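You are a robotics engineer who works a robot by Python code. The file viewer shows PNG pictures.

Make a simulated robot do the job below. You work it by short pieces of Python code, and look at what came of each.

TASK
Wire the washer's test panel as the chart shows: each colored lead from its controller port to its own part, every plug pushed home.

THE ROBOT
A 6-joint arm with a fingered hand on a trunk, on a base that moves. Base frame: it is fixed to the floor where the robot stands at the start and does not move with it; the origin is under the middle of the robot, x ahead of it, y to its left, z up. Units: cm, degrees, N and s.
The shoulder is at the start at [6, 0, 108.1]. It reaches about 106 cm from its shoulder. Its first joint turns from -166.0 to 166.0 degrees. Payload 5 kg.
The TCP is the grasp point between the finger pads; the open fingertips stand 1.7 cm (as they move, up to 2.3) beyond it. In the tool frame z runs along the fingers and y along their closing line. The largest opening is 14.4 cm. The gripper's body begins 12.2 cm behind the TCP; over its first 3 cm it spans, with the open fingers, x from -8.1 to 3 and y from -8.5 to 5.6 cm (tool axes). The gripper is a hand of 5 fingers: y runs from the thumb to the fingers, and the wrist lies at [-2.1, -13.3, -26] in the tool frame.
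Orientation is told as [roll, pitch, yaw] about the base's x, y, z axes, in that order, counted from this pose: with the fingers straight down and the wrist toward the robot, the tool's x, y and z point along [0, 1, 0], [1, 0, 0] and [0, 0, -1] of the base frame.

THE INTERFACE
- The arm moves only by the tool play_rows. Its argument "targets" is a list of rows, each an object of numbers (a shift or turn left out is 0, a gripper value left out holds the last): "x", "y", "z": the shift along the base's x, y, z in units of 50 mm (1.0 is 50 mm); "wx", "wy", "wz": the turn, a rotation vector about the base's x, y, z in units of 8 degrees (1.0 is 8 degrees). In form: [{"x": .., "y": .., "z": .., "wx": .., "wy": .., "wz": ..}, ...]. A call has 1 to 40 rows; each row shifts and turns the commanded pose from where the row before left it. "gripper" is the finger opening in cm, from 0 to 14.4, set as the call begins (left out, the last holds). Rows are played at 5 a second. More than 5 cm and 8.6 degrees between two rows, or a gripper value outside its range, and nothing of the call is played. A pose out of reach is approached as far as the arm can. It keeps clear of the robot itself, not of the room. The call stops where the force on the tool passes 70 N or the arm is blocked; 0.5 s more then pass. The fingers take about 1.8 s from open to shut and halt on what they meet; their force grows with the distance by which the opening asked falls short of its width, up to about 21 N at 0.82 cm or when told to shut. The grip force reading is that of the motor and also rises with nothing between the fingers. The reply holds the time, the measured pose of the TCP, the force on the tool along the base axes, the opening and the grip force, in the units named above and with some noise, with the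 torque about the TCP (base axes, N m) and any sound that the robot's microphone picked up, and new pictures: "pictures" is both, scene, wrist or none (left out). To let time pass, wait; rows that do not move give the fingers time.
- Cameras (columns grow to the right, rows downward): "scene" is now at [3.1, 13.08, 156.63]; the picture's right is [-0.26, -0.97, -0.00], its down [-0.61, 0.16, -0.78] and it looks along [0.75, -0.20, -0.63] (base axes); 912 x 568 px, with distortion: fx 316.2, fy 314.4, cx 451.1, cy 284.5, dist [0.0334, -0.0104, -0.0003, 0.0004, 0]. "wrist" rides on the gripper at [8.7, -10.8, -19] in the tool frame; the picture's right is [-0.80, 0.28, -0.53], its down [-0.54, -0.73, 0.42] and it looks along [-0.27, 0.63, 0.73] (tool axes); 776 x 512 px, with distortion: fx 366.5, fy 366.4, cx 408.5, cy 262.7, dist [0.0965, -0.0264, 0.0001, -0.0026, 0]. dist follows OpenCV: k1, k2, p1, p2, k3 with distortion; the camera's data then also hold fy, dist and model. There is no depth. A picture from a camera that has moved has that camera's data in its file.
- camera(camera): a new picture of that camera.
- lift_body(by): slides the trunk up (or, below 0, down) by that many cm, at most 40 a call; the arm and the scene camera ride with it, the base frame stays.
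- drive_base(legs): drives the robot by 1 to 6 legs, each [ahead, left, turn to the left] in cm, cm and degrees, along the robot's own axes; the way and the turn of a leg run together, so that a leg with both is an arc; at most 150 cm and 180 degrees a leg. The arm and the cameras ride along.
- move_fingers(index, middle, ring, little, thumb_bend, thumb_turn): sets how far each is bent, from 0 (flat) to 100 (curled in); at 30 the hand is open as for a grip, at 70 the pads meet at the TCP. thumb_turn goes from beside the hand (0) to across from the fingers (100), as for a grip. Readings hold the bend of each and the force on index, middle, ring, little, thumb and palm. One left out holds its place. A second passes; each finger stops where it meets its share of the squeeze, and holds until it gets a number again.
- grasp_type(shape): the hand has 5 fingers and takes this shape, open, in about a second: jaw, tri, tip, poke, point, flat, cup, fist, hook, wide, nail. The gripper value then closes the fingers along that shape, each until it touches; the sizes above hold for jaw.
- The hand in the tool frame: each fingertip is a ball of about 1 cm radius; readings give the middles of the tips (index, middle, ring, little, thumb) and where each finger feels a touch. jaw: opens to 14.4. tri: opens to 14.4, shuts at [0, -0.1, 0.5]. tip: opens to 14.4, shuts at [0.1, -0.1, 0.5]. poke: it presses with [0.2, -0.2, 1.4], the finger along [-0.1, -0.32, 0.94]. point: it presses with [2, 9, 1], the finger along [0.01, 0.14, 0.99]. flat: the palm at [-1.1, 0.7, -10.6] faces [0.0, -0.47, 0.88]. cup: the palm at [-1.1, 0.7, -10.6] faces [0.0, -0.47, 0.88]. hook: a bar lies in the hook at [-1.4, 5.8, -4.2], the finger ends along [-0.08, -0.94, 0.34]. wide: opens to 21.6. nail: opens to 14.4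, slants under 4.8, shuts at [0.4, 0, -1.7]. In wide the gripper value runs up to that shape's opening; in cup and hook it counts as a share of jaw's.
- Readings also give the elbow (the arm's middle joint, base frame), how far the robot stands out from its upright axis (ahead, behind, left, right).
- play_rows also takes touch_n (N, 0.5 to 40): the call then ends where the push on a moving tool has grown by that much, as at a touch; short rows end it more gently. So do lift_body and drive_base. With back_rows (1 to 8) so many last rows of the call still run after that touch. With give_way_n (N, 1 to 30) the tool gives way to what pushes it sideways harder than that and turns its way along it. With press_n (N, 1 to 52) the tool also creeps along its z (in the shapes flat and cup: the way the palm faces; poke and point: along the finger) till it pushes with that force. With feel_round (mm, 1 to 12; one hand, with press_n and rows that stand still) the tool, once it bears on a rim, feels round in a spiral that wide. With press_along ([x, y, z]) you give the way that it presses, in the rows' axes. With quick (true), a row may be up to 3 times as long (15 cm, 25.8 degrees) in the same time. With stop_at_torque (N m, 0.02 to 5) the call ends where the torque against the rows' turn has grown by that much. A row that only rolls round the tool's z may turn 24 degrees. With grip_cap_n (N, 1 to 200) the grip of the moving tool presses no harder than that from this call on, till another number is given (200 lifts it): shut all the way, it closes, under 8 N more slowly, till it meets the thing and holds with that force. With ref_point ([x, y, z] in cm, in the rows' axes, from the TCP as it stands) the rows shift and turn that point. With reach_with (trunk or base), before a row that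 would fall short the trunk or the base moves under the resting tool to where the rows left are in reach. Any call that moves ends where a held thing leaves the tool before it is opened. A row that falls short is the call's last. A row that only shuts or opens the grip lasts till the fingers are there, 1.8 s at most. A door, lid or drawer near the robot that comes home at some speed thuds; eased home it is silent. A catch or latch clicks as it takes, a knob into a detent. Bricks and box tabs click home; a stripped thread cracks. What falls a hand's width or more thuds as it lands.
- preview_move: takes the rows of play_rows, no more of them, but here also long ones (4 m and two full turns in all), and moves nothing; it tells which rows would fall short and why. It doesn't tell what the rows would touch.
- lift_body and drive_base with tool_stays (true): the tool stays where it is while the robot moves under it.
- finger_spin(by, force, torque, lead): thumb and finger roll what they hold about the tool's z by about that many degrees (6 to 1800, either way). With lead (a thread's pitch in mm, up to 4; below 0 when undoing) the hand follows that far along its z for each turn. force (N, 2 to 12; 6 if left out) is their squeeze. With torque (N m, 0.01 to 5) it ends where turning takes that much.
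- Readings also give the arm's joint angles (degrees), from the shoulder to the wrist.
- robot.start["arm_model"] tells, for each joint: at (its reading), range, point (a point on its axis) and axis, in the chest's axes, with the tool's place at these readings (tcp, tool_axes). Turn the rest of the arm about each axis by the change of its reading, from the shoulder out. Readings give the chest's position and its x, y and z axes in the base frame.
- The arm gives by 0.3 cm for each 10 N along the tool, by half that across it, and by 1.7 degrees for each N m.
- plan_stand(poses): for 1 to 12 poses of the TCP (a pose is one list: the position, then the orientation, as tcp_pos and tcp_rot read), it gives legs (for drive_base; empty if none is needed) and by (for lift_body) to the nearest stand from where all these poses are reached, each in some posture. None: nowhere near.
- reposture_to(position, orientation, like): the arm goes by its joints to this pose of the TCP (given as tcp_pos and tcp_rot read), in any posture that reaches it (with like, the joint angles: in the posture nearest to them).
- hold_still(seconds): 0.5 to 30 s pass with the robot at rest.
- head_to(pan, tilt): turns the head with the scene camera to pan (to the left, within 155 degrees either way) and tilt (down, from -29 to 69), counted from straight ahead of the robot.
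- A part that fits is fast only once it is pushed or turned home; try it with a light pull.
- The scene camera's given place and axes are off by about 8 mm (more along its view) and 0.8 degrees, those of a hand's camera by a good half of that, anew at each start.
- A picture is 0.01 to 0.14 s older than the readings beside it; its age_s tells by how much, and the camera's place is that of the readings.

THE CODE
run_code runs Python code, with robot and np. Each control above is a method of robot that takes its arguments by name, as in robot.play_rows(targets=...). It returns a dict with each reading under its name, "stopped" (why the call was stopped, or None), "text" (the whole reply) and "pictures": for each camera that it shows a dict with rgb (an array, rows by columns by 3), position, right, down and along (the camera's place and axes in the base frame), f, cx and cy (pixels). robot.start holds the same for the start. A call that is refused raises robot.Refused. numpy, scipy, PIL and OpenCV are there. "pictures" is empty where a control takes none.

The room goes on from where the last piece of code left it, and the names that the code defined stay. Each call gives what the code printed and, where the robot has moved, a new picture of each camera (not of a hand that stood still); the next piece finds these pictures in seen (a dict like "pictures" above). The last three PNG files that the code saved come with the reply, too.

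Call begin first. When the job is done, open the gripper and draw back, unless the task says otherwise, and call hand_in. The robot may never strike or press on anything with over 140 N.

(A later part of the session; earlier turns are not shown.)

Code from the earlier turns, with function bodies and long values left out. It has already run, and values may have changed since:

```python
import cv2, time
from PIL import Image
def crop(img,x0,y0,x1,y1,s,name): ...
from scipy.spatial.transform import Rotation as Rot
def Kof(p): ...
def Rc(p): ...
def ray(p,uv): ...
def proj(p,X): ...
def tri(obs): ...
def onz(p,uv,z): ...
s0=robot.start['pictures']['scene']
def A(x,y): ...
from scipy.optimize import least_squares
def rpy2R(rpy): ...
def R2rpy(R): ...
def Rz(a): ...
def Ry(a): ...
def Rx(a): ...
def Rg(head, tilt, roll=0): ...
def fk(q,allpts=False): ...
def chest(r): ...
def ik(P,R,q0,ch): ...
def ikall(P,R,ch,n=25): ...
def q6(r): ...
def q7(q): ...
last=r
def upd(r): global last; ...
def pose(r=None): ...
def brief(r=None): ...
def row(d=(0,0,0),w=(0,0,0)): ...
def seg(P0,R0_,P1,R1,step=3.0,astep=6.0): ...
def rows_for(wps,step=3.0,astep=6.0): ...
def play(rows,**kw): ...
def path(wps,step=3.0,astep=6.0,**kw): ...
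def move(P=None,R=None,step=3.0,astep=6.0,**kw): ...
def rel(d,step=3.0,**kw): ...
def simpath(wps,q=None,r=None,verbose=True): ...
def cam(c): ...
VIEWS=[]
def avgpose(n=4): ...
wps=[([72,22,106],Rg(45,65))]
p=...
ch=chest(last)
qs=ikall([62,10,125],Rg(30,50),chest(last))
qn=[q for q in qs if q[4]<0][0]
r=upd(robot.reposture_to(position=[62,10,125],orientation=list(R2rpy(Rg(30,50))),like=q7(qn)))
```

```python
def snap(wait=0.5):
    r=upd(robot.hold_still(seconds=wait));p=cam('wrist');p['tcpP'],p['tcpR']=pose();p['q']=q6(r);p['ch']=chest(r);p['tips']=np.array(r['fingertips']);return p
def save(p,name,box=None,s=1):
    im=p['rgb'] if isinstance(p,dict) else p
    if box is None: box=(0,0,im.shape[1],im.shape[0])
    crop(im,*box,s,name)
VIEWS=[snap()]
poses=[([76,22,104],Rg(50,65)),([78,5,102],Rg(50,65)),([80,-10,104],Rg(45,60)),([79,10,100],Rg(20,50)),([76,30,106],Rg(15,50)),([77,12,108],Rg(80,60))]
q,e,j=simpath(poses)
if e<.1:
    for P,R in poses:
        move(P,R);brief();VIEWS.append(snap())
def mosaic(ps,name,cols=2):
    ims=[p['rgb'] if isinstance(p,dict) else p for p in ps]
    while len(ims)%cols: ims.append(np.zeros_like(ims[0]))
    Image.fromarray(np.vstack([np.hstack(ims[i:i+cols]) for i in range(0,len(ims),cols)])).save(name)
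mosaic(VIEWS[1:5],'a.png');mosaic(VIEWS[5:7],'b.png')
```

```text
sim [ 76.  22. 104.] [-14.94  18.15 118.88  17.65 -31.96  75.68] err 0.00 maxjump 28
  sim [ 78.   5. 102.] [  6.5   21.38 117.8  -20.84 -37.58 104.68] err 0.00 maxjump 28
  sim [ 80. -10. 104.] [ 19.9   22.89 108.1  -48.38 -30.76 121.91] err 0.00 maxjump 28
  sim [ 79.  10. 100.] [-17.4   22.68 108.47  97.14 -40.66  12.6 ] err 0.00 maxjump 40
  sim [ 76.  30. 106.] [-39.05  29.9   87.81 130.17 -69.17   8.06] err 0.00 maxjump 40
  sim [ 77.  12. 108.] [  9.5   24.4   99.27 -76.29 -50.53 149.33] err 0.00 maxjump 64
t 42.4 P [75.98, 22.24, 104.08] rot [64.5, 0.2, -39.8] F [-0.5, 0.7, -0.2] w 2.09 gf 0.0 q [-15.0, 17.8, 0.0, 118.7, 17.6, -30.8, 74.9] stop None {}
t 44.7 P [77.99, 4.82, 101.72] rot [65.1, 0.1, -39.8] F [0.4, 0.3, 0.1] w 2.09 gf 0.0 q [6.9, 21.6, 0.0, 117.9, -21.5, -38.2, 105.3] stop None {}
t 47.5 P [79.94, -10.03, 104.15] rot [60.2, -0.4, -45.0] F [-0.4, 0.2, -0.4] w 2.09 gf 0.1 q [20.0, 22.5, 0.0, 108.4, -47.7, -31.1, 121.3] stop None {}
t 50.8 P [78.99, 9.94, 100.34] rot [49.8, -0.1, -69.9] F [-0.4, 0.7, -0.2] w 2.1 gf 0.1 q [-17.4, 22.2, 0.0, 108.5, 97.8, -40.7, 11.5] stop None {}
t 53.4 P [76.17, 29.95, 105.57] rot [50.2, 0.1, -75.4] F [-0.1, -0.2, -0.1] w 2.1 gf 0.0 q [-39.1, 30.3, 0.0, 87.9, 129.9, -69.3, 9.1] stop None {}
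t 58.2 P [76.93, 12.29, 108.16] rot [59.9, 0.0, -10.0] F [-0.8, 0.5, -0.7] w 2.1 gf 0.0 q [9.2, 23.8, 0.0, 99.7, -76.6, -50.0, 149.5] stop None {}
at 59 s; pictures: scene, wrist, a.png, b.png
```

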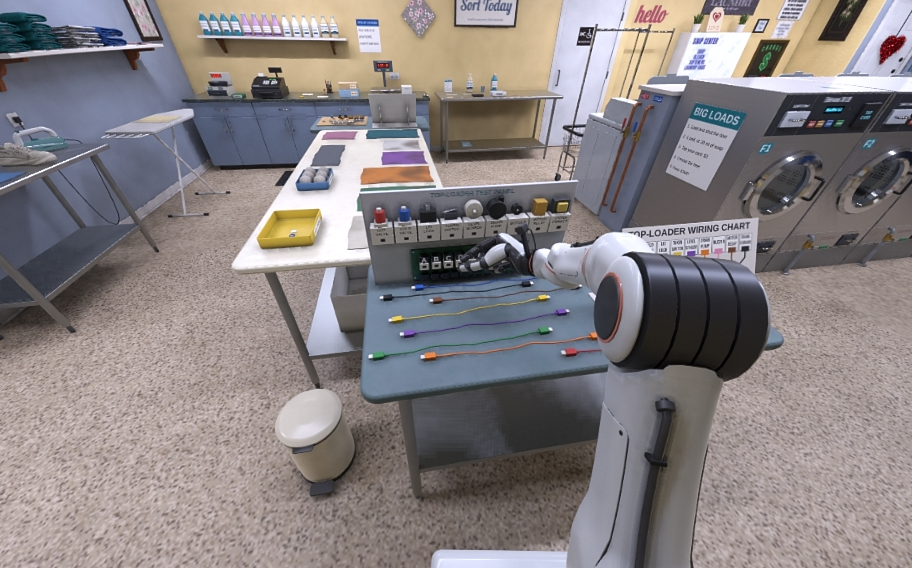

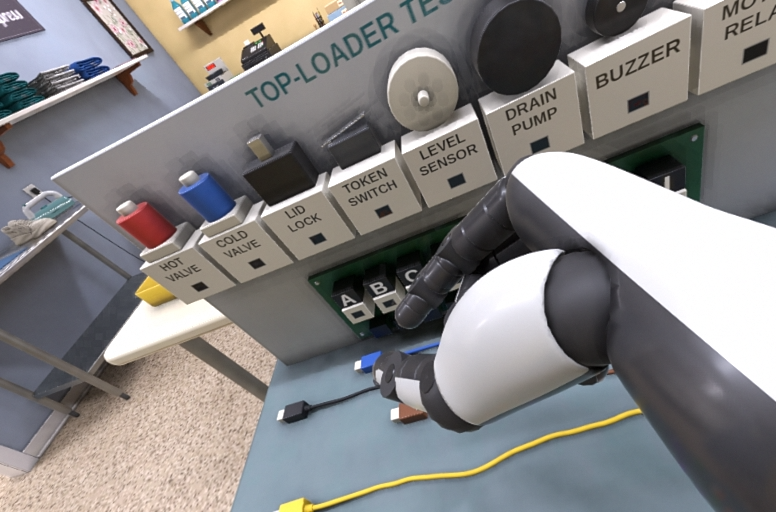

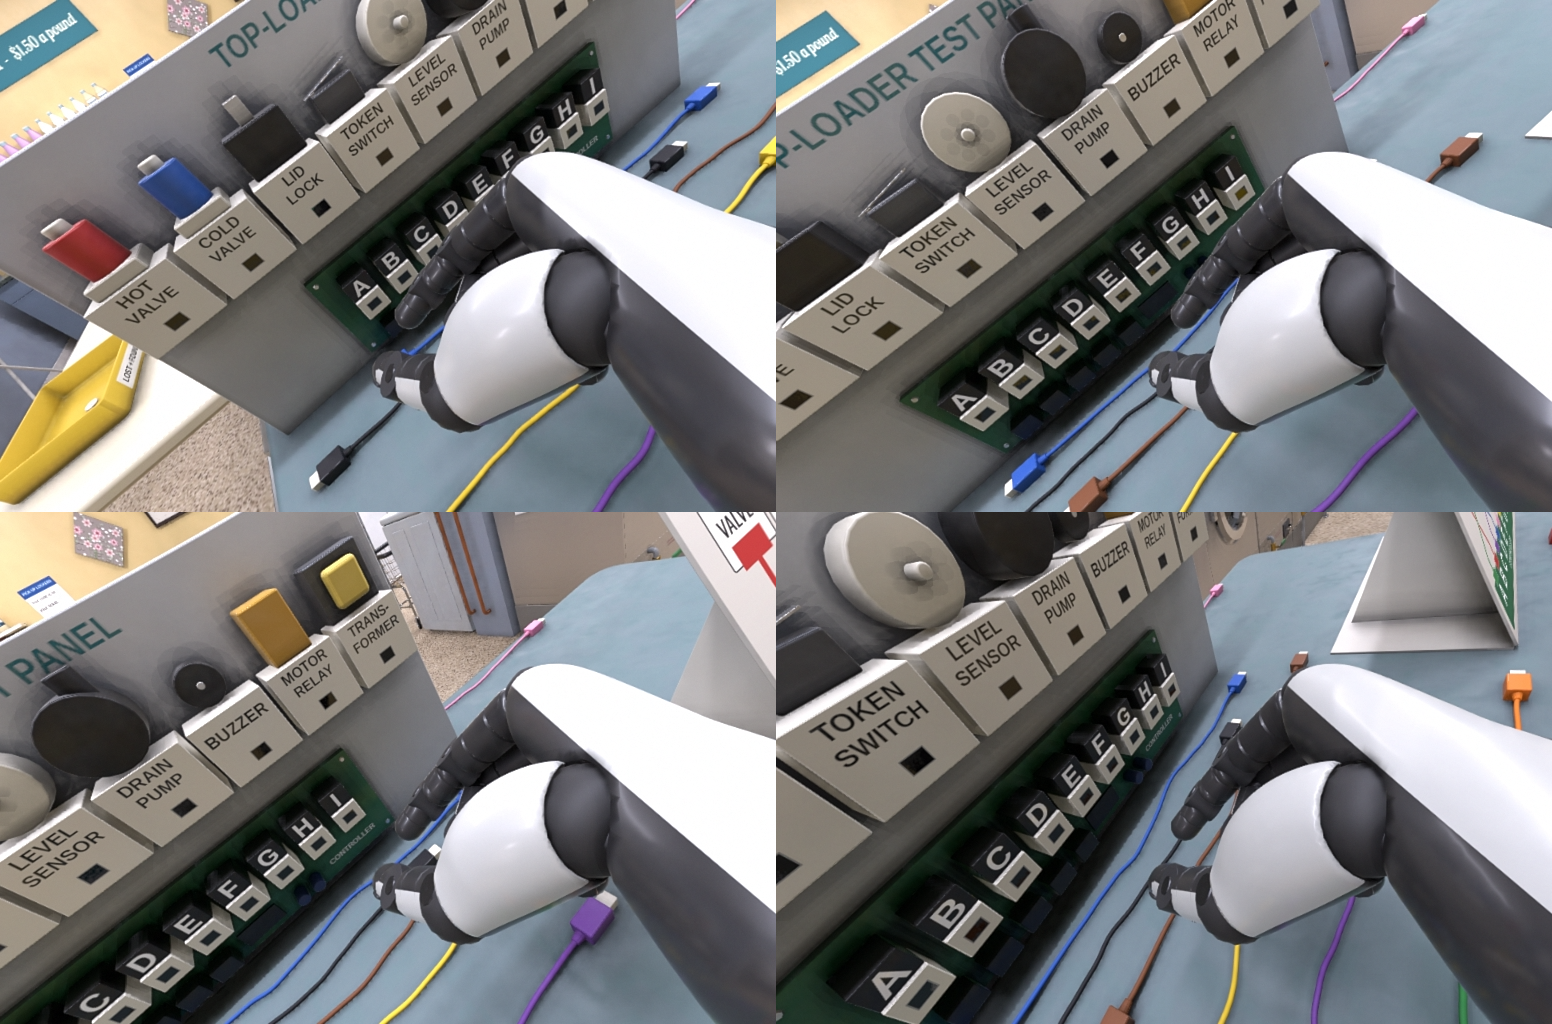

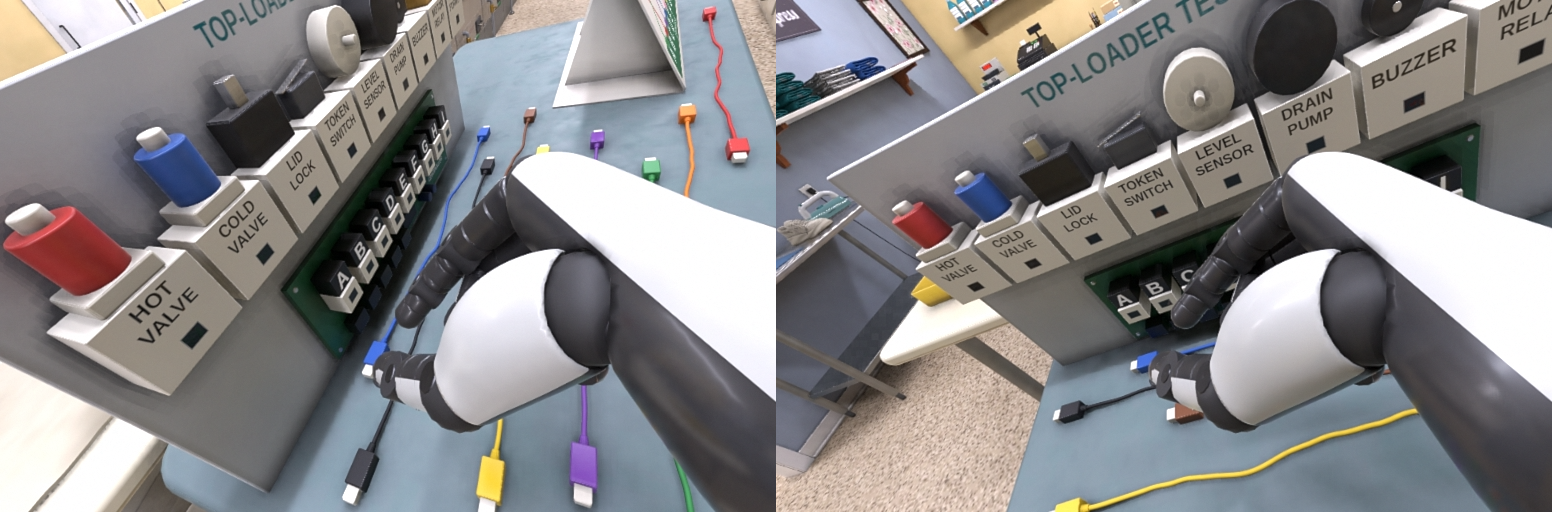

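```python
man={1:{'1':(176,321),'2':(254,262),'3':(321,207),'4':(385,155),'5':(445,106),'6':(504,57),'A':(374,304),'B':(401,279),'H':(572,130),'I':(597,108)},
2:{'2':(19,398),'3':(111,330),'4':(193,268),'5':(266,212),'6':(333,158),'7':(396,107),'8':(456,58),'A':(209,414),'B':(247,381),'C':(282,351),'D':(315,322),'E':(347,294),'F':(378,268),'G':(407,242),'H':(436,217),'I':(464,192)},
3:{'5':(92,362),'6':(184,296),'7':(261,238),'8':(328,188),'9':(388,142),'D':(168,461),'E':(212,425),'F':(251,392),'G':(286,361),'H':(319,332),'I':(349,306)},
4:{'4':(140,249),'5':(235,175),'6':(299,122),'7':(348,81),'8':(386,48),'9':(418,21),'A':(147,482),'B':(200,416),'C':(243,362),'D':(280,318)},
5:{'1':(194,335),'2':(265,254),'3':(314,194),'4':(351,148),'A':(353,295)},
6:{'1':(198,287),'2':(257,263),'3':(318,238),'4':(383,210),'5':(457,180),'6':(540,144),'7':(638,101),'8':(755,50),'A':(360,315),'B':(388,302)}}
NAMES=list('123456789ABCDEFGHI')
PORT0={}
for n in NAMES:
    obs=[(VIEWS[v],man[v][n]) for v in man if n in man[v]]
    X,e=tri(obs);PORT0[n]=X;print(n,X,e)
```

```text
1 [ 86.39  36.19 109.66] [1.7, 1.1, 0.9]
2 [ 87.78  29.35 109.53] [0.8, 1.5, 0.7, 1.1]
3 [ 88.94  22.52 109.58] [1.3, 2.3, 0.5, 0.9]
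4 [ 90.06  15.66 109.63] [1.2, 2.4, 3.0, 1.2, 1.6]
5 [ 91.37   8.81 109.54] [1.2, 2.1, 3.5, 3.2, 2.1]
6 [ 92.58   1.98 109.53] [0.7, 1.3, 2.6, 1.9, 2.9]
7 [ 93.81  -4.88 109.52] [1.5, 2.4, 1.9, 3.9]
8 [ 95.05 -11.71 109.48] [2.3, 1.9, 1.9, 4.1]
9 [ 96.09 -18.7  109.53] [0.4, 0.4]
A [88.64 24.44 98.54] [1.8, 0.2, 4.1, 0.3, 1.3]
B [89.5  20.71 98.56] [2.9, 2.1, 6.6, 1.9]
C [89.86 16.45 98.81] [1.4, 1.8]
D [90.75 12.53 98.74] [2.6, 2.4, 1.4]
E [92.29  9.04 98.05] [0.2, 0.3]
F [92.88  5.04 98.03] [0.3, 0.3]
G [93.49  1.08 98.15] [0.4, 0.5]
H [93.64 -2.94 98.56] [1.2, 1.5, 1.0]
I [94.4  -6.74 98.51] [0.9, 0.2, 0.9]
at 59 s; pictures: none, as the robot has not moved
```

```python
HEAD=10.0
N=np.array([np.cos(np.radians(HEAD)),np.sin(np.radians(HEAD)),0]);L=np.array([-N[1],N[0],0]);Z=np.array([0,0,1.])
def rect(p,O,U,V,w,h,res):
    # image of plane: O centre, U right, V down
    us=(np.arange(int(w/res))+.5)*res-w/2;vs=(np.arange(int(h/res))+.5)*res-h/2
    uu,vv=np.meshgrid(us,vs);X=np.array(O)+uu[...,None]*U+vv[...,None]*V
    Xc=(X.reshape(-1,3)-p['position'])@Rc(p)
    x=Xc[:,0]/Xc[:,2];y=Xc[:,1]/Xc[:,2];k1,k2,p1,p2,k3=p['dist'];r2=x*x+y*y;f=1+k1*r2+k2*r2*r2
    u=p['f']*(x*f+2*p1*x*y+p2*(r2+2*x*x))+p['cx'];v=p['fy']*(y*f+p1*(r2+2*y*y)+2*p2*x*y)+p['cy']
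    bad=(Xc[:,2]<=0)|(r2>3.2);u[bad]=-10
    return cv2.remap(p['rgb'],u.reshape(uu.shape).astype('f4'),v.reshape(uu.shape).astype('f4'),cv2.INTER_CUBIC),us,vs
def onplane(p,uv,O,n):
    o,d=ray(p,uv);return o+d*np.dot(np.array(O)-o,n)/np.dot(d,n)
def hole(p,O,res=0.02):
    im,us,vs=rect(p,O,-L,-Z,2.8,2.0,res);g=im.astype(float).mean(2)
    cy,cx=g.shape[0]//2,g.shape[1]//2
    dark=np.median(g[cy-8:cy+8,cx-15:cx+15]);br=np.percentile(g[cy-36:cy+36,cx-54:cx+54],75)
    m=(g<(dark+br)/2).astype('u1');m=cv2.morphologyEx(m,cv2.MORPH_OPEN,np.ones((9,9),'u1'))
    n,lab,st,ce=cv2.connectedComponentsWithStats(m);k=lab[cy,cx]
    if k==0: return None,im,None
    x,y,w,h,a=st[k];ok=(x>0 and y>0 and x+w<g.shape[1] and y+h<g.shape[0] and 0.7<a*res*res<1.7 and a/(w*h)>.72)
    c=np.array(O)-L*(us[0]+ce[k][0]*res)-Z*(vs[0]+ce[k][1]*res)
    im=im.copy();cv2.circle(im,(int(ce[k][0]),int(ce[k][1])),3,(0,255,0) if ok else (255,0,0),-1)
    ys,xs=np.nonzero(lab==k)
    return (c if ok else None),im,(xs.std()*res*12**.5,ys.std()*res*12**.5)
OBS=[];tiles=[];sz=[]
for v in man:
    for n,uv in man[v].items():
        O=onplane(VIEWS[v],uv,PORT0[n],N);c,im,s=hole(VIEWS[v],O);tiles.append(im)
        if c is not None: OBS.append((v,n,proj(VIEWS[v],c)[0]));sz.append(s)
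mosaic(tiles,'a.png',10);print(len(OBS),len(tiles),np.median(sz,0))
def corr(p,m,dv=np.zeros(6)):
    R=Rc(p);q=dict(p);R2=Rot.from_rotvec(dv[3:],degrees=True).as_matrix()@R@Rot.from_rotvec(m[3:],degrees=True).as_matrix()
    q['position']=p['position']+R@m[:3]+dv[:3];q['right'],q['down'],q['along']=R2.T;return q
def ports(g):
    h=np.radians(g[0]);l=np.array([-np.sin(h),np.cos(h),0]);D={}
    for i in range(9):
        D[NAMES[i]]=g[1:4]+l*(4-i)*g[7];D[NAMES[9+i]]=g[4:7]+l*(4-i)*g[8]
    return D
g0=np.r_[10,PORT0['5'],91.5,8.8,98.5,6.95,3.95]
def BA(sp=0.1,sr=0.1):
    vs=sorted(set(o[0] for o in OBS))
    def f(x):
        m=x[:6];D=ports(x[6:15]);res=[m[:3]/.4,m[3:]/.5]
        for i,v in enumerate(vs):
            dv=x[15+6*i:21+6*i];c=corr(VIEWS[v],m,dv);o=[k for k in OBS if k[0]==v]
            res+=[(proj(c,[D[k[1]] for k in o])-np.array([k[2] for k in o])).ravel()/.3,dv[:3]/sp,dv[3:]/sr]
        return np.concatenate(res)
    s=least_squares(f,np.r_[np.zeros(6),g0,np.zeros(6*len(vs))],loss='soft_l1',f_scale=2)
    sd=np.sqrt(np.diag(np.linalg.inv(s.jac.T@s.jac)))
    print('rms',np.sqrt((s.fun**2).mean()),'m',s.x[:6],'+-',sd[:6]);print('g',s.x[6:15],'+-',sd[6:15]);print(s.x[15:].reshape(-1,6));return s.x
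x=BA(0.005,0.005);x=BA()
```

```text
62 62 [1.31 0.94]
rms 2.1575806459356883 m [ 0.09 -0.22 -0.68 -0.06 -0.09 -0.07] +- [0.05 0.1  0.07 0.04 0.05 0.03]
g [  9.97  91.23   8.77 109.94  91.23   8.78  98.95   7.     4.  ] +- [0.04 0.02 0.03 0.12 0.03 0.03 0.12 0.   0.  ]
[[-0.01  0.06 -0.01  0.    0.01  0.01]
 [ 0.02 -0.03  0.1  -0.   -0.01 -0.01]
 [-0.01  0.   -0.01 -0.    0.01  0.  ]
 [ 0.    0.   -0.    0.    0.    0.  ]
 [-0.   -0.01 -0.   -0.    0.   -0.  ]
 [ 0.   -0.    0.02  0.   -0.01 -0.  ]]
rms 0.229117209747588 m [ 0.11  0.05 -0.46  0.01 -0.22 -0.1 ] +- [0.17 0.29 0.23 0.11 0.17 0.12]
g [ 10.05  91.26   8.93 109.68  91.27   8.94  98.71   6.99   3.99] +- [0.19 0.13 0.13 0.35 0.13 0.13 0.35 0.03 0.01]
[[-0.06  0.04 -0.05  0.06  0.03 -0.  ]
 [ 0.02 -0.04  0.07  0.02 -0.05 -0.05]
 [-0.06  0.02 -0.01 -0.05  0.02  0.05]
 [ 0.03  0.05  0.01  0.04  0.02  0.  ]
 [ 0.   -0.04 -0.05 -0.02  0.01  0.01]
 [ 0.06 -0.03  0.03 -0.   -0.03 -0.01]]
at 59 s; pictures: a.png
```

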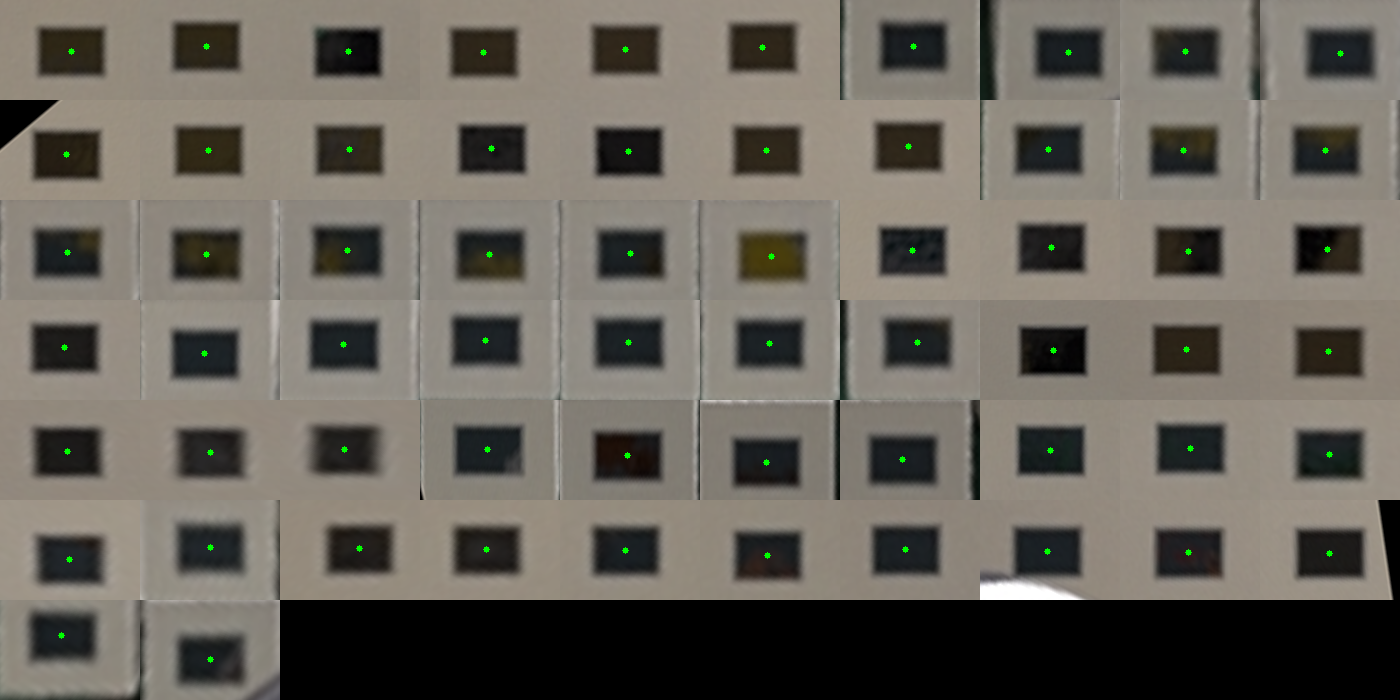

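```python
MOUNT=np.array([0.10,-0.08,-0.56,-0.03,-0.16,-0.09])
G=np.array([10.0,91.25,8.86,109.8,91.25,8.86,98.8,7.0,4.0]);PORT=ports(G)
O=np.array([91.25,8.86,0]);ZT=89.7
def W(u,v,z): return O+u*N+v*L+z*Z
def UV(P): P=np.array(P)-O;return np.stack([P@N,P@L,P[...,2]],-1)
def cc(p): return corr(p,MOUNT)
for n,P in [('chBL',[67.5,-33.5,90]),('chBR',[73.7,-74,90]),('chBack',[86,-30.5,90]),('chTop',[81.5,-31,116]),('FL',[46.8,36.6,90]),('FR',[64.4,-76.3,90]),('pBL',[91,41.9,90]),('pBR',[100,-23,90])]: print(n,UV(P))
print('panel TL',UV(tri([(cc(VIEWS[6]),(51,177)),(s0,A(47,154))])[0]),'TR',UV(tri([(cc(VIEWS[0]),(397,89)),(s0,A(729,52))])[0]))
print('BL',tri([(cc(VIEWS[6]),(287,365)),(cc(VIEWS[5]),(270,492)),(cc(VIEWS[1]),(288,434))]),UV(tri([(cc(VIEWS[6]),(287,365)),(cc(VIEWS[5]),(270,492)),(cc(VIEWS[1]),(288,434))])[0]))
print('nub',UV(tri([(cc(VIEWS[6]),(423,99)),(cc(VIEWS[2]),(191,134)),(cc(VIEWS[4]),(146,61))])[0]))
HS=[((0,2,.5),1),((0,-2,.4),1),((0,-4,-3),1.3),((0,-6,-7),1.8),((0,4,-3),1.2),((0,5,-7),1.3),((-3,4,-7),1.2),((-6,3,-8),1.2),((0.5,2,-12),2.6),((-5,2,-12),2.8),((0,-4,-12),3),((-2,-3,-16),4.5),((-2,-8,-20),4.5),((-2,-13,-26),4.8),((8.7,-10.8,-19),3),((5,-11,-21),2.5)]
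def boxd(X,lo_,hi_):
    d=np.maximum(np.array(lo_)-X,X-np.array(hi_));return np.linalg.norm(np.maximum(d,0),axis=-1)+np.minimum(d.max(-1),0)
BOX={'table':([-40,-82,60],[25,37,ZT]),'plate':([2.5,-34,ZT],[8,34,124]),'parts':([0,-32,107],[3,32,120]),'low':([0,-19,94],[3,19,102]),'chart':([-31,-80,ZT],[-10,-37,105]),'chart2':([-24,-80,105],[-14,-37,117])}
def spheres(q,ch):
    c,C=ch;p,R,pts=fk(q,True);p=C@p+c;R=C@R;pts=[C@a+c for a in pts]
    S=[(p+R@np.array(a),r,'h%d'%i) for i,(a,r) in enumerate(HS)]
    for a,b,r,n in [(pts[1],pts[2],7,'upper'),(pts[2],pts[3],7,'fore1'),(pts[3],pts[4],5.5,'fore2'),(pts[4],pts[5],5.5,'wrist')]:
        S+=[(a+(b-a)*t,r,n) for t in np.linspace(0,1,5)]
    return S
def clear(q,ch,skip=2):
    S=spheres(q,ch)[skip:];X=UV(np.array([s[0] for s in S]));r=np.array([s[1] for s in S]);out=[]
    for n,(a,b) in BOX.items():
        d=boxd(X,a,b)-r;i=d.argmin();out.append((round(float(d[i]),1),n,S[i][2]))
    return sorted(out)
def simpath(wps,q=None,r=None,verbose=True,ch=None):
    r=r or last
    q=q6(r) if q is None else q;ch=ch or chest(r)
    c,C=ch;p,rr=fk(q);P=C@p+c;R=C@rr;worst=0;mj=0;cls={}
    for P1,R1 in wps:
        P1=P if P1 is None else np.array(P1,float);R1=R if R1 is None else R1
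        d=P1-P;w=Rot.from_matrix(R1@R.T).as_rotvec();cl={}
        n=int(max(1,np.linalg.norm(d)/3,np.degrees(np.linalg.norm(w))/5))
        for i in range(1,n+1):
            q2,e=ik(P+d*i/n,Rot.from_rotvec(w*i/n).as_matrix()@R,q,ch);worst=max(worst,e);mj=max(mj,np.abs(q2-q).max());q=q2
            for dd,b,s in clear(q,ch):
                if b not in cl or dd<cl[b][0]: cl[b]=(dd,s)
                if b not in cls or dd<cls[b][0]: cls[b]=(dd,s)
        P,R=P1,R1
        if verbose: print('  sim',UV(P),q.round(),'err %.2f jump %.0f'%(worst,mj),{k:v for k,v in cl.items() if v[0]<5})
    return q,worst,mj,cls
print(clear(q6(last),chest(last)))
wps=[([66,25,106],Rg(95,40)),([58,32,98],Rg(100,35))]
simpath(wps)
```

```text
chBL [-30.74 -37.59  90.  ]
chBR [-31.67 -78.55  90.  ]
chBack [-12.01 -37.85  90.  ]
chTop [-16.52 -37.56 116.  ]
FL [-38.96  35.04  90.  ]
FR [-41.23 -79.2   90.  ]
pBL [ 5.49 32.58 90.  ]
pBR [  3.08 -32.9   90.  ]
panel TL [  2.78  31.96 123.09] TR [  5.56 -34.57 121.84]
BL (array([89.16, 41.79, 90.35]), [0.3, 1.2, 1.4]) [ 3.66 32.8  90.35]
nub [  0.41   0.04 116.74]
[(9.4, 'parts', 'h4'), (11.9, 'plate', 'h4'), (12.0, 'low', 'h4'), (16.3, 'table', 'h7'), (21.9, 'chart2', 'fore2'), (23.9, 'chart', 'fore2')]
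  sim [-22.06  20.28 106.  ] [  -6.   12.  109. -104.  -38.  155.] err 0.00 jump 7 {}
  sim [-28.73  28.56  98.  ] [-18.  10. 121. -92. -26. 135.] err 0.00 jump 7 {}
at 59 s; pictures: none, as the robot has not moved
```

```python
path(wps,gripper=5);brief();PV=[snap()]
for P,R in [([58,18,95],Rg(100,30)),([57,20,96],Rg(120,25)),([58,20,96],Rg(100,10))]:
    q,e,j,cl=simpath([(P,R)])
    if e<.1 and min(v[0] for v in cl.values())>2: move(P,R);brief();PV.append(snap())
mosaic(PV,'a.png')
```

```text
t 61.5 P [57.93, 31.89, 98.15] rot [35.0, 0.1, 9.8] F [-0.5, 1.0, 0.5] w 5.01 gf 0.1 q [-17.4, 9.9, 0.0, 120.9, -93.5, -25.9, 136.3] stop None {}
  sim [-31.16  14.77  95.  ] [ -1.   9. 126. -95. -35. 126.] err 0.00 jump 4 {}
t 63.5 P [57.91, 17.94, 95.09] rot [30.2, -0.2, 9.7] F [0.3, 0.3, -0.6] w 5.01 gf 0.0 q [-1.3, 8.6, 0.0, 126.0, -93.9, -34.7, 125.6] stop None {}
  sim [-31.8   16.92  96.  ] [  -3.   13.  117. -106.  -48.  129.] err 0.00 jump 4 {}
t 65.1 P [56.98, 20.01, 95.69] rot [24.7, -0.1, 30.3] F [0.4, -0.1, 0.0] w 5.01 gf 0.1 q [-2.7, 12.9, 0.0, 116.7, -106.4, -47.6, 128.4] stop None {}
  sim [-30.81  16.74  96.  ] [ -15.    4.  124. -153.  -17.  172.] err 0.48 jump 20 {}
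at 66 s; pictures: scene, wrist, a.png
```

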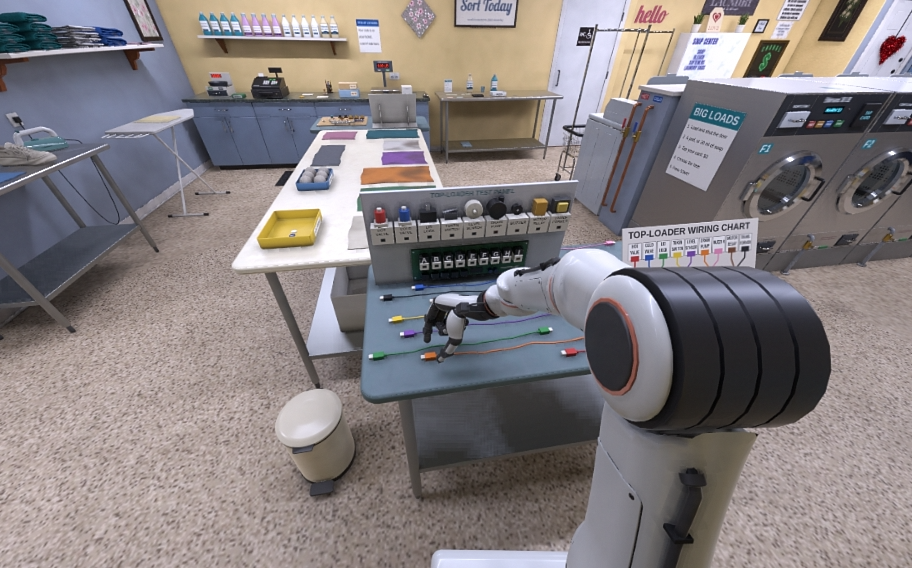

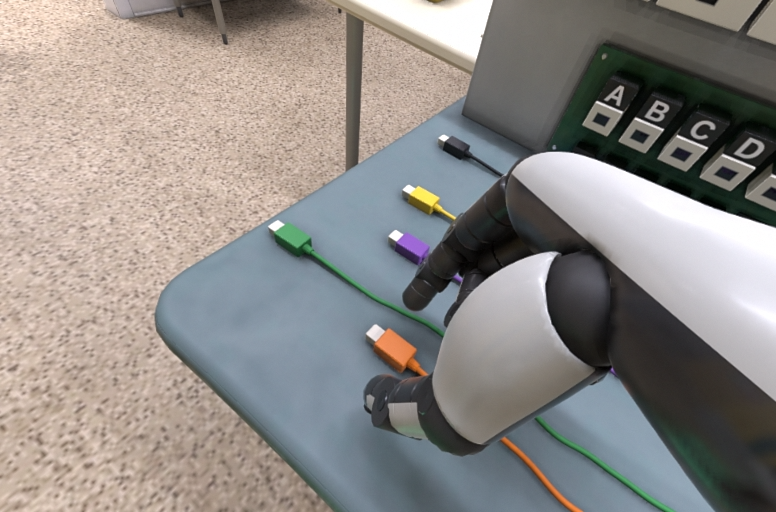

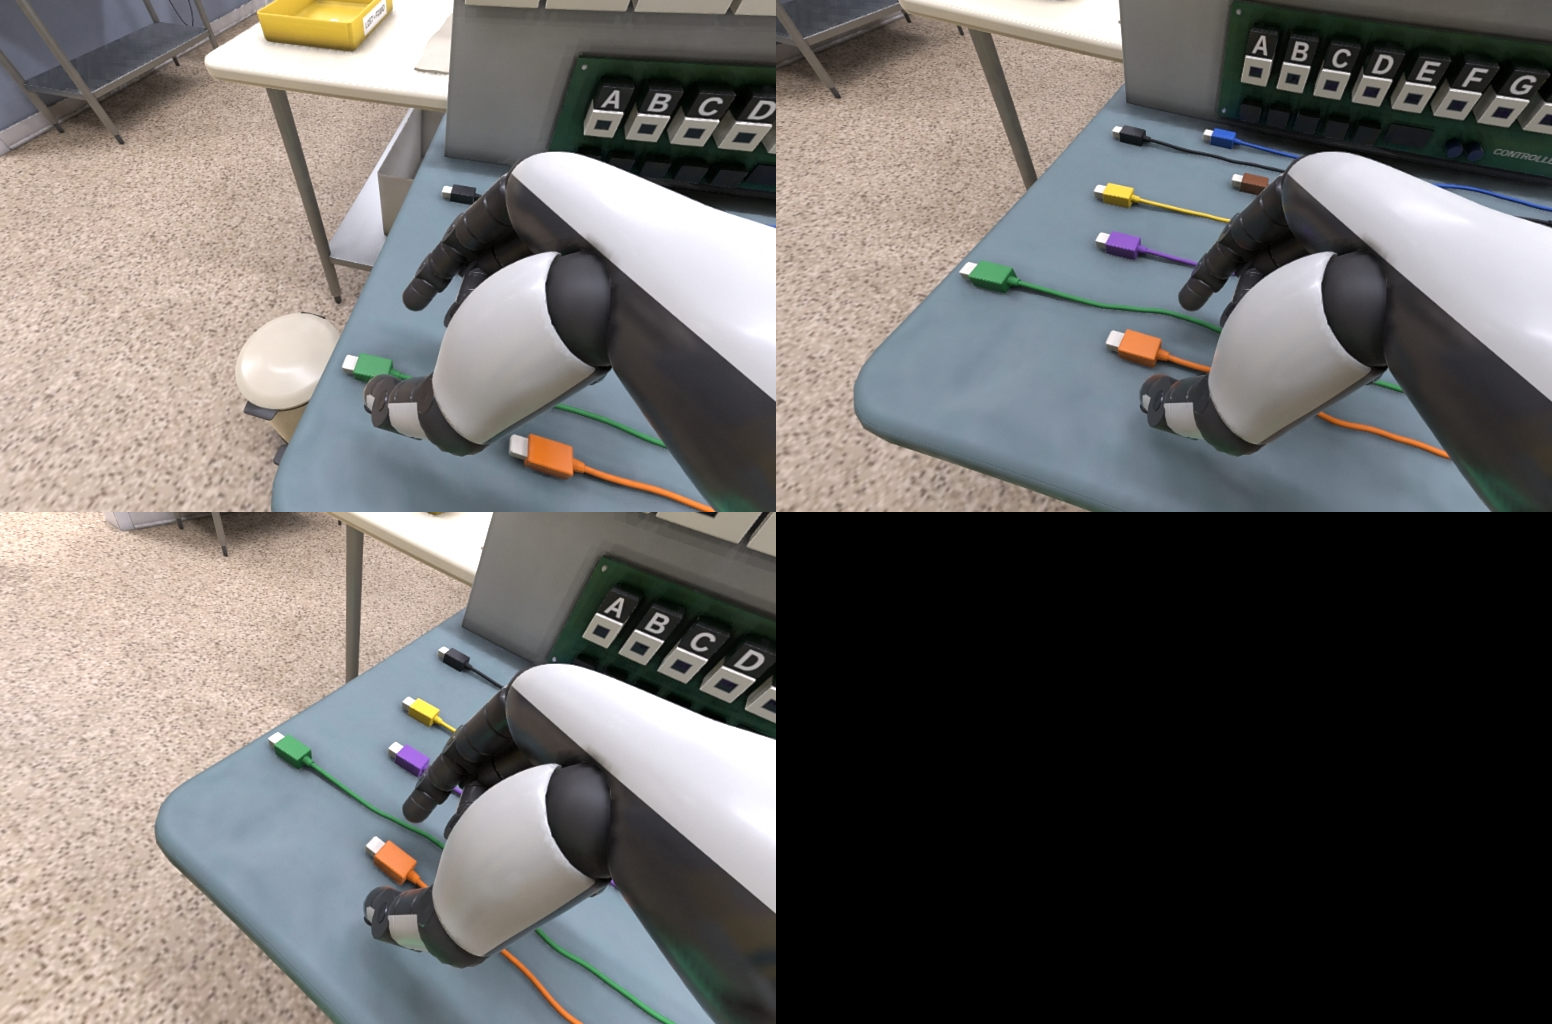

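```python
def zoom(p,c,half=45,s=8,hy=None):
    im=p['rgb'] if isinstance(p,dict) else p
    hy=hy or half
    M=np.array([[s,0,-(c[0]-half)*s],[0,s,-(c[1]-hy)*s]],float)
    return cv2.warpAffine(im,M,(2*half*s,2*hy*s),flags=cv2.INTER_CUBIC)
mosaic([zoom(PV[0],(552,455)),zoom(PV[1],(365,347)),zoom(PV[2],(393,350)),zoom(VIEWS[5],(583,470))],'a.png')
```

```text
at 66 s; pictures: a.png
```

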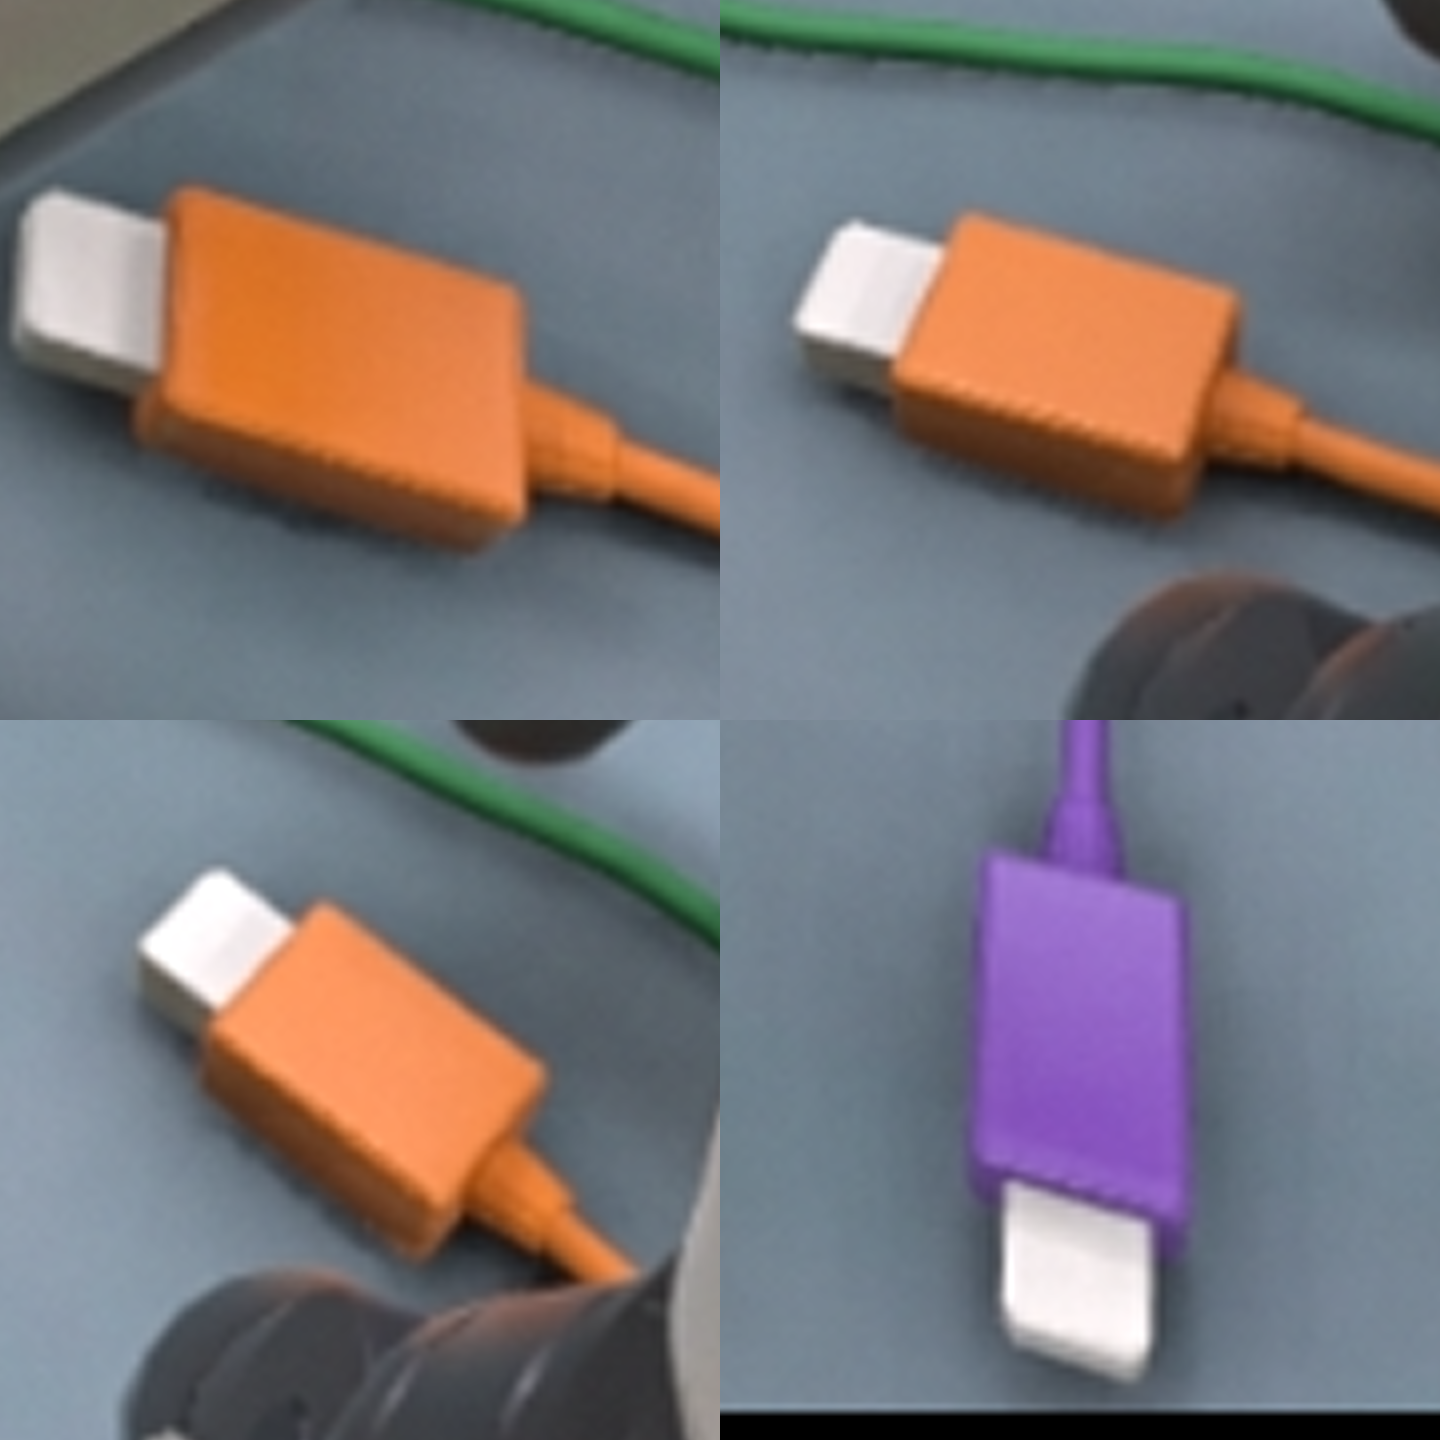

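```python
raw=[((507,410),(0,0),[(182,183),(522,288),(528,518),(160,400),(133,438),(478,557),(50,188),(28,322),(166,224),(158,368),(15,350)]),
((320,302),(720,0),[(965,208),(1243,292),(1192,462),(890,372),(895,432),(1180,525),(850,220),(795,325),(945,247),(897,358),(803,365)]),
((348,305),(0,720),[(325,898),(550,1075),(440,1213),(207,1025),(200,1085),(420,1265),(215,866),(138,943),(293,925),(220,1008),(143,985)])]
def model(d):
    Lb,Wb,Hb,Lt,Wt,Ht=d;a,b,c=Lb/2,Wb/2,Hb/2
    return np.array([[a,-b,c],[-a,-b,c],[-a,b,c],[a,b,c],[a,b,-c],[-a,b,-c],[a+Lt,-Wt/2,Ht/2],[a+Lt,Wt/2,Ht/2],[a,-Wt/2,Ht/2],[a,Wt/2,Ht/2],[a+Lt,Wt/2,-Ht/2]])
def f(x):
    M=model(x[4:10])@Rz(x[3]).T+x[:3];res=[]
    for i,(o,off,pts) in enumerate(raw):
        uv=(np.array(pts)-off)/8+o;dv=x[10+3*i:13+3*i]
        res+=[(proj(cc(PV[i]),M+dv)-uv).ravel()/.5,dv/.05]
    return np.concatenate(res)
s=least_squares(f,np.r_[58,21,90.3,100,3,2,1.2,1.1,1.2,.7,np.zeros(9)]);print(s.x,np.sqrt((s.fun**2).mean()))
```

```text
[57.76 21.19 91.24 99.92  2.77  1.71  1.26  1.02  1.11  0.81  0.06 -0.    0.01 -0.02  0.04  0.01 -0.04 -0.03 -0.03] 0.7475480735392441
at 66 s; pictures: none, as the robot has not moved
```

```python
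from scipy.ndimage import map_coordinates, gaussian_filter
DIM=np.array([2.77,1.72,1.24,1.05,1.12,0.78])
def boxpts(c,h): return np.array([[c[0]+sx*h[0],c[1]+sy*h[1],c[2]+sz*h[2]] for sx in(-1,1) for sy in(-1,1) for sz in(-1,1)])
def parts(d):
    Lb,Wb,Hb,Lt,Wt,Ht=d
    return [(np.zeros(3),np.array([Lb,Wb,Hb])/2),(np.array([Lb/2+Lt/2,0,0]),np.array([Lt,Wt,Ht])/2)]
def rayhit(o,X,c,h,eps=0.02):
    d=X-o;d=np.where(np.abs(d)<1e-9,1e-9,d);t1=(c-h+eps-o)/d;t2=(c+h-eps-o)/d
    tn=np.minimum(t1,t2).max(1);tf=np.maximum(t1,t2).min(1);return (tn<tf)&(tn<1)
def edges(p,P,R,d=None,balls=(),sp=0.12,alledges=False):
    d=DIM if d is None else d
    o=R.T@(p['position']-P);ps=parts(d);out=[]
    for k,(c,h) in enumerate(ps):
        for ax in range(3):
            a,b=[i for i in range(3) if i!=ax]
            for sa in(-1,1):
                for sb in(-1,1):
                    va=sa*(o[a]-c[a])>h[a];vb=sb*(o[b]-c[b])>h[b]
                    if not(va or vb): continue
                    root=(k==1 and a==0 and sa==-1)
                    if root and not vb: continue
                    sil=va!=vb or root
                    if not sil and not(alledges or k==1): continue
                    n=max(2,int(2*h[ax]/sp));t=np.linspace(-1+.15/h[ax],1-.15/h[ax],n)
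                    S=np.zeros((n,3));S[:,ax]=t;S[:,a]=sa;S[:,b]=sb;X=c+S*h
                    ok=~rayhit(o,X,*ps[1-k])
                    ok&=~rayhit(o,X,np.array([-d[0]/2-.5,0,0]),np.array([.5,.42,.42]))
                    if k==0:
                        far=o+(X-o)*1.2;ok&=~rayhit(o,far,np.array([-d[0]/2-.5,0,0]),np.array([.5,.42,.42]))
                        ok&=~(rayhit(o,far,*ps[1])&(o[0]>h[0]))
                    for bc,br in balls:
                        bl=R.T@(bc-P);dd=X-o;ln=np.linalg.norm(dd,axis=1);dd=dd/ln[:,None];tt=dd@(bl-o)
                        ok&=~((np.linalg.norm(o+dd*tt[:,None]-bl,axis=1)<br)&(tt<ln+.3))
                    out+=[(k,ax,s) for s in S[ok]]
    return out
def epts(E,d,P,R):
    ps=parts(d);X=np.array([ps[k][0]+s*ps[k][1] for k,ax,s in E]);T=np.eye(3)[[e[1] for e in E]]
    return X@R.T+P,T@R.T
def feat(p):
    if 'feat' not in p:
        lab=cv2.cvtColor(p['rgb'].astype('f4')/255,cv2.COLOR_RGB2LAB);p['feat']=gaussian_filter(lab,(.5,.5,0))
    return p['feat']
def prof(p,uv,nn,ts):
    F=feat(p);xy=uv[:,None]+nn[:,None]*ts[None,:,None]
    return np.stack([map_coordinates(F[...,c],[xy[...,1],xy[...,0]],order=1,mode='nearest') for c in range(3)],-1)
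def egrad(p,uv,nn,ts):
    return np.linalg.norm(prof(p,uv,nn,ts+.5)-prof(p,uv,nn,ts-.5),axis=-1)
def normals(p,X,T):
    uv=proj(p,X);t=proj(p,X+.05*T)-uv;t/=np.linalg.norm(t,axis=1)[:,None]+1e-9;return uv,np.stack([-t[:,1],t[:,0]],1)
def match(p,P,R,rng,balls=(),d=None):
    d=DIM if d is None else d
    E=edges(p,P,R,d,balls);uv,nn=normals(p,*epts(E,d,P,R));ts=np.arange(-rng,rng+.01,.2)
    g=egrad(p,uv,nn,ts);gw=g*np.exp(-.5*(ts/rng)**2);i=gw.argmax(1);pk=g[np.arange(len(i)),i]
    wgt=np.clip(g-.7*pk[:,None],0,None)*(np.abs(ts[None]-ts[i][:,None])<1.2);t=(wgt*ts).sum(1)/(wgt.sum(1)+1e-9)
    w=np.clip(pk/10,0,1)*(i>0)*(i<len(ts)-1)
    return E,uv+nn*t[:,None],nn,w
def escore(p,P,R,balls=(),E=None):
    E=E or edges(p,P,R,None,balls,sp=.2);uv,nn=normals(p,*epts(E,DIM,P,R));return np.sqrt(egrad(p,uv,nn,np.array([0.]))).mean()
def fitpose(ps,fun,x0,sig,balls=(),rngs=(3,2,1.5,1.2),xp=None):
    x=np.array(x0,float);xp=x.copy() if xp is None else np.array(xp,float)
    for rng in rngs:
        Ms=[match(p,*fun(x),rng,balls) for p in ps]
        def f(x):
            P,R=fun(x);return np.concatenate([((proj(p,epts(E,DIM,P,R)[0])-m)*nn).sum(1)*w/.6 for p,(E,m,nn,w) in zip(ps,Ms)]+[(x-xp)/sig])
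        s=least_squares(f,x,loss='soft_l1');x=s.x
    return x,float(np.median(np.abs(s.fun[:-len(x)]))*.6)
def overlay(p,P,R,half=40,s=7,balls=(),extra=()):
    c=np.round(proj(p,P+R[:,0]*.5)[0]).astype(int);im=zoom(p,c,half,s).copy()
    E=edges(p,P,R,None,balls,alledges=True);uv=proj(p,epts(E,DIM,P,R)[0])
    for u in uv: cv2.circle(im,tuple(np.round((u-c+half)*s).astype(int).tolist()),1,(0,255,255),-1)
    for X in extra:
        for u in proj(p,X): cv2.circle(im,tuple(np.round((u-c+half)*s).astype(int).tolist()),1,(255,0,255),-1)
    return im
ZP=91.2
def flat(x): return np.array([x[0],x[1],x[3]]),Rz(x[2])
def fit_table(p,xy,head,span=1.2,hspan=15,z=None,balls=()):
    z=ZP if z is None else z;best=[]
    for h in np.arange(head-hspan,head+hspan+.1,7.5):
        R=Rz(h);E=edges(p,np.r_[xy[:2],z],R,None,balls,sp=.25)
        for dx in np.arange(-span,span+.01,.15):
            for dy in np.arange(-span,span+.01,.15):
                best.append((escore(p,np.array([xy[0]+dx,xy[1]+dy,z]),R,E=E),xy[0]+dx,xy[1]+dy,h))
    b=max(best);x,e=fitpose([p],flat,[b[1],b[2],b[3],z],np.array([1,1,20,.002]),balls,rngs=(2,1.5,1.2));return x,e
t0=time.time();ims=[]
for p,xy,h in [(PV[0],(57.8,21.2),100),(PV[1],(57.8,21.2),100),(PV[2],(57.8,21.2),100),(PV[1],(58.2,35),100),(VIEWS[5],(82.2,36.5),100),(VIEWS[0],(80.5,20.3),100)]:
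    p=cc(p);x,e=fit_table(p,xy,h);print(x,e);ims.append(overlay(p,*flat(x),half=36,s=6))
mosaic(ims,'a.png',3);print(time.time()-t0)
```

```text
[ 57.83  21.18 100.45  91.2 ] 0.22150728088507476
[ 57.75  21.25 100.21  91.2 ] 0.20691355538414233
[ 57.72  21.16 100.2   91.2 ] 0.15398070239382106
[ 57.74  34.87 101.18  91.2 ] 0.241151940860281
[81.66 36.45 99.82 91.2 ] 0.2164860788559077
[ 80.55  20.25 100.54  91.2 ] 0.10941338800495988
8.469164848327637
at 66 s; pictures: a.png
```

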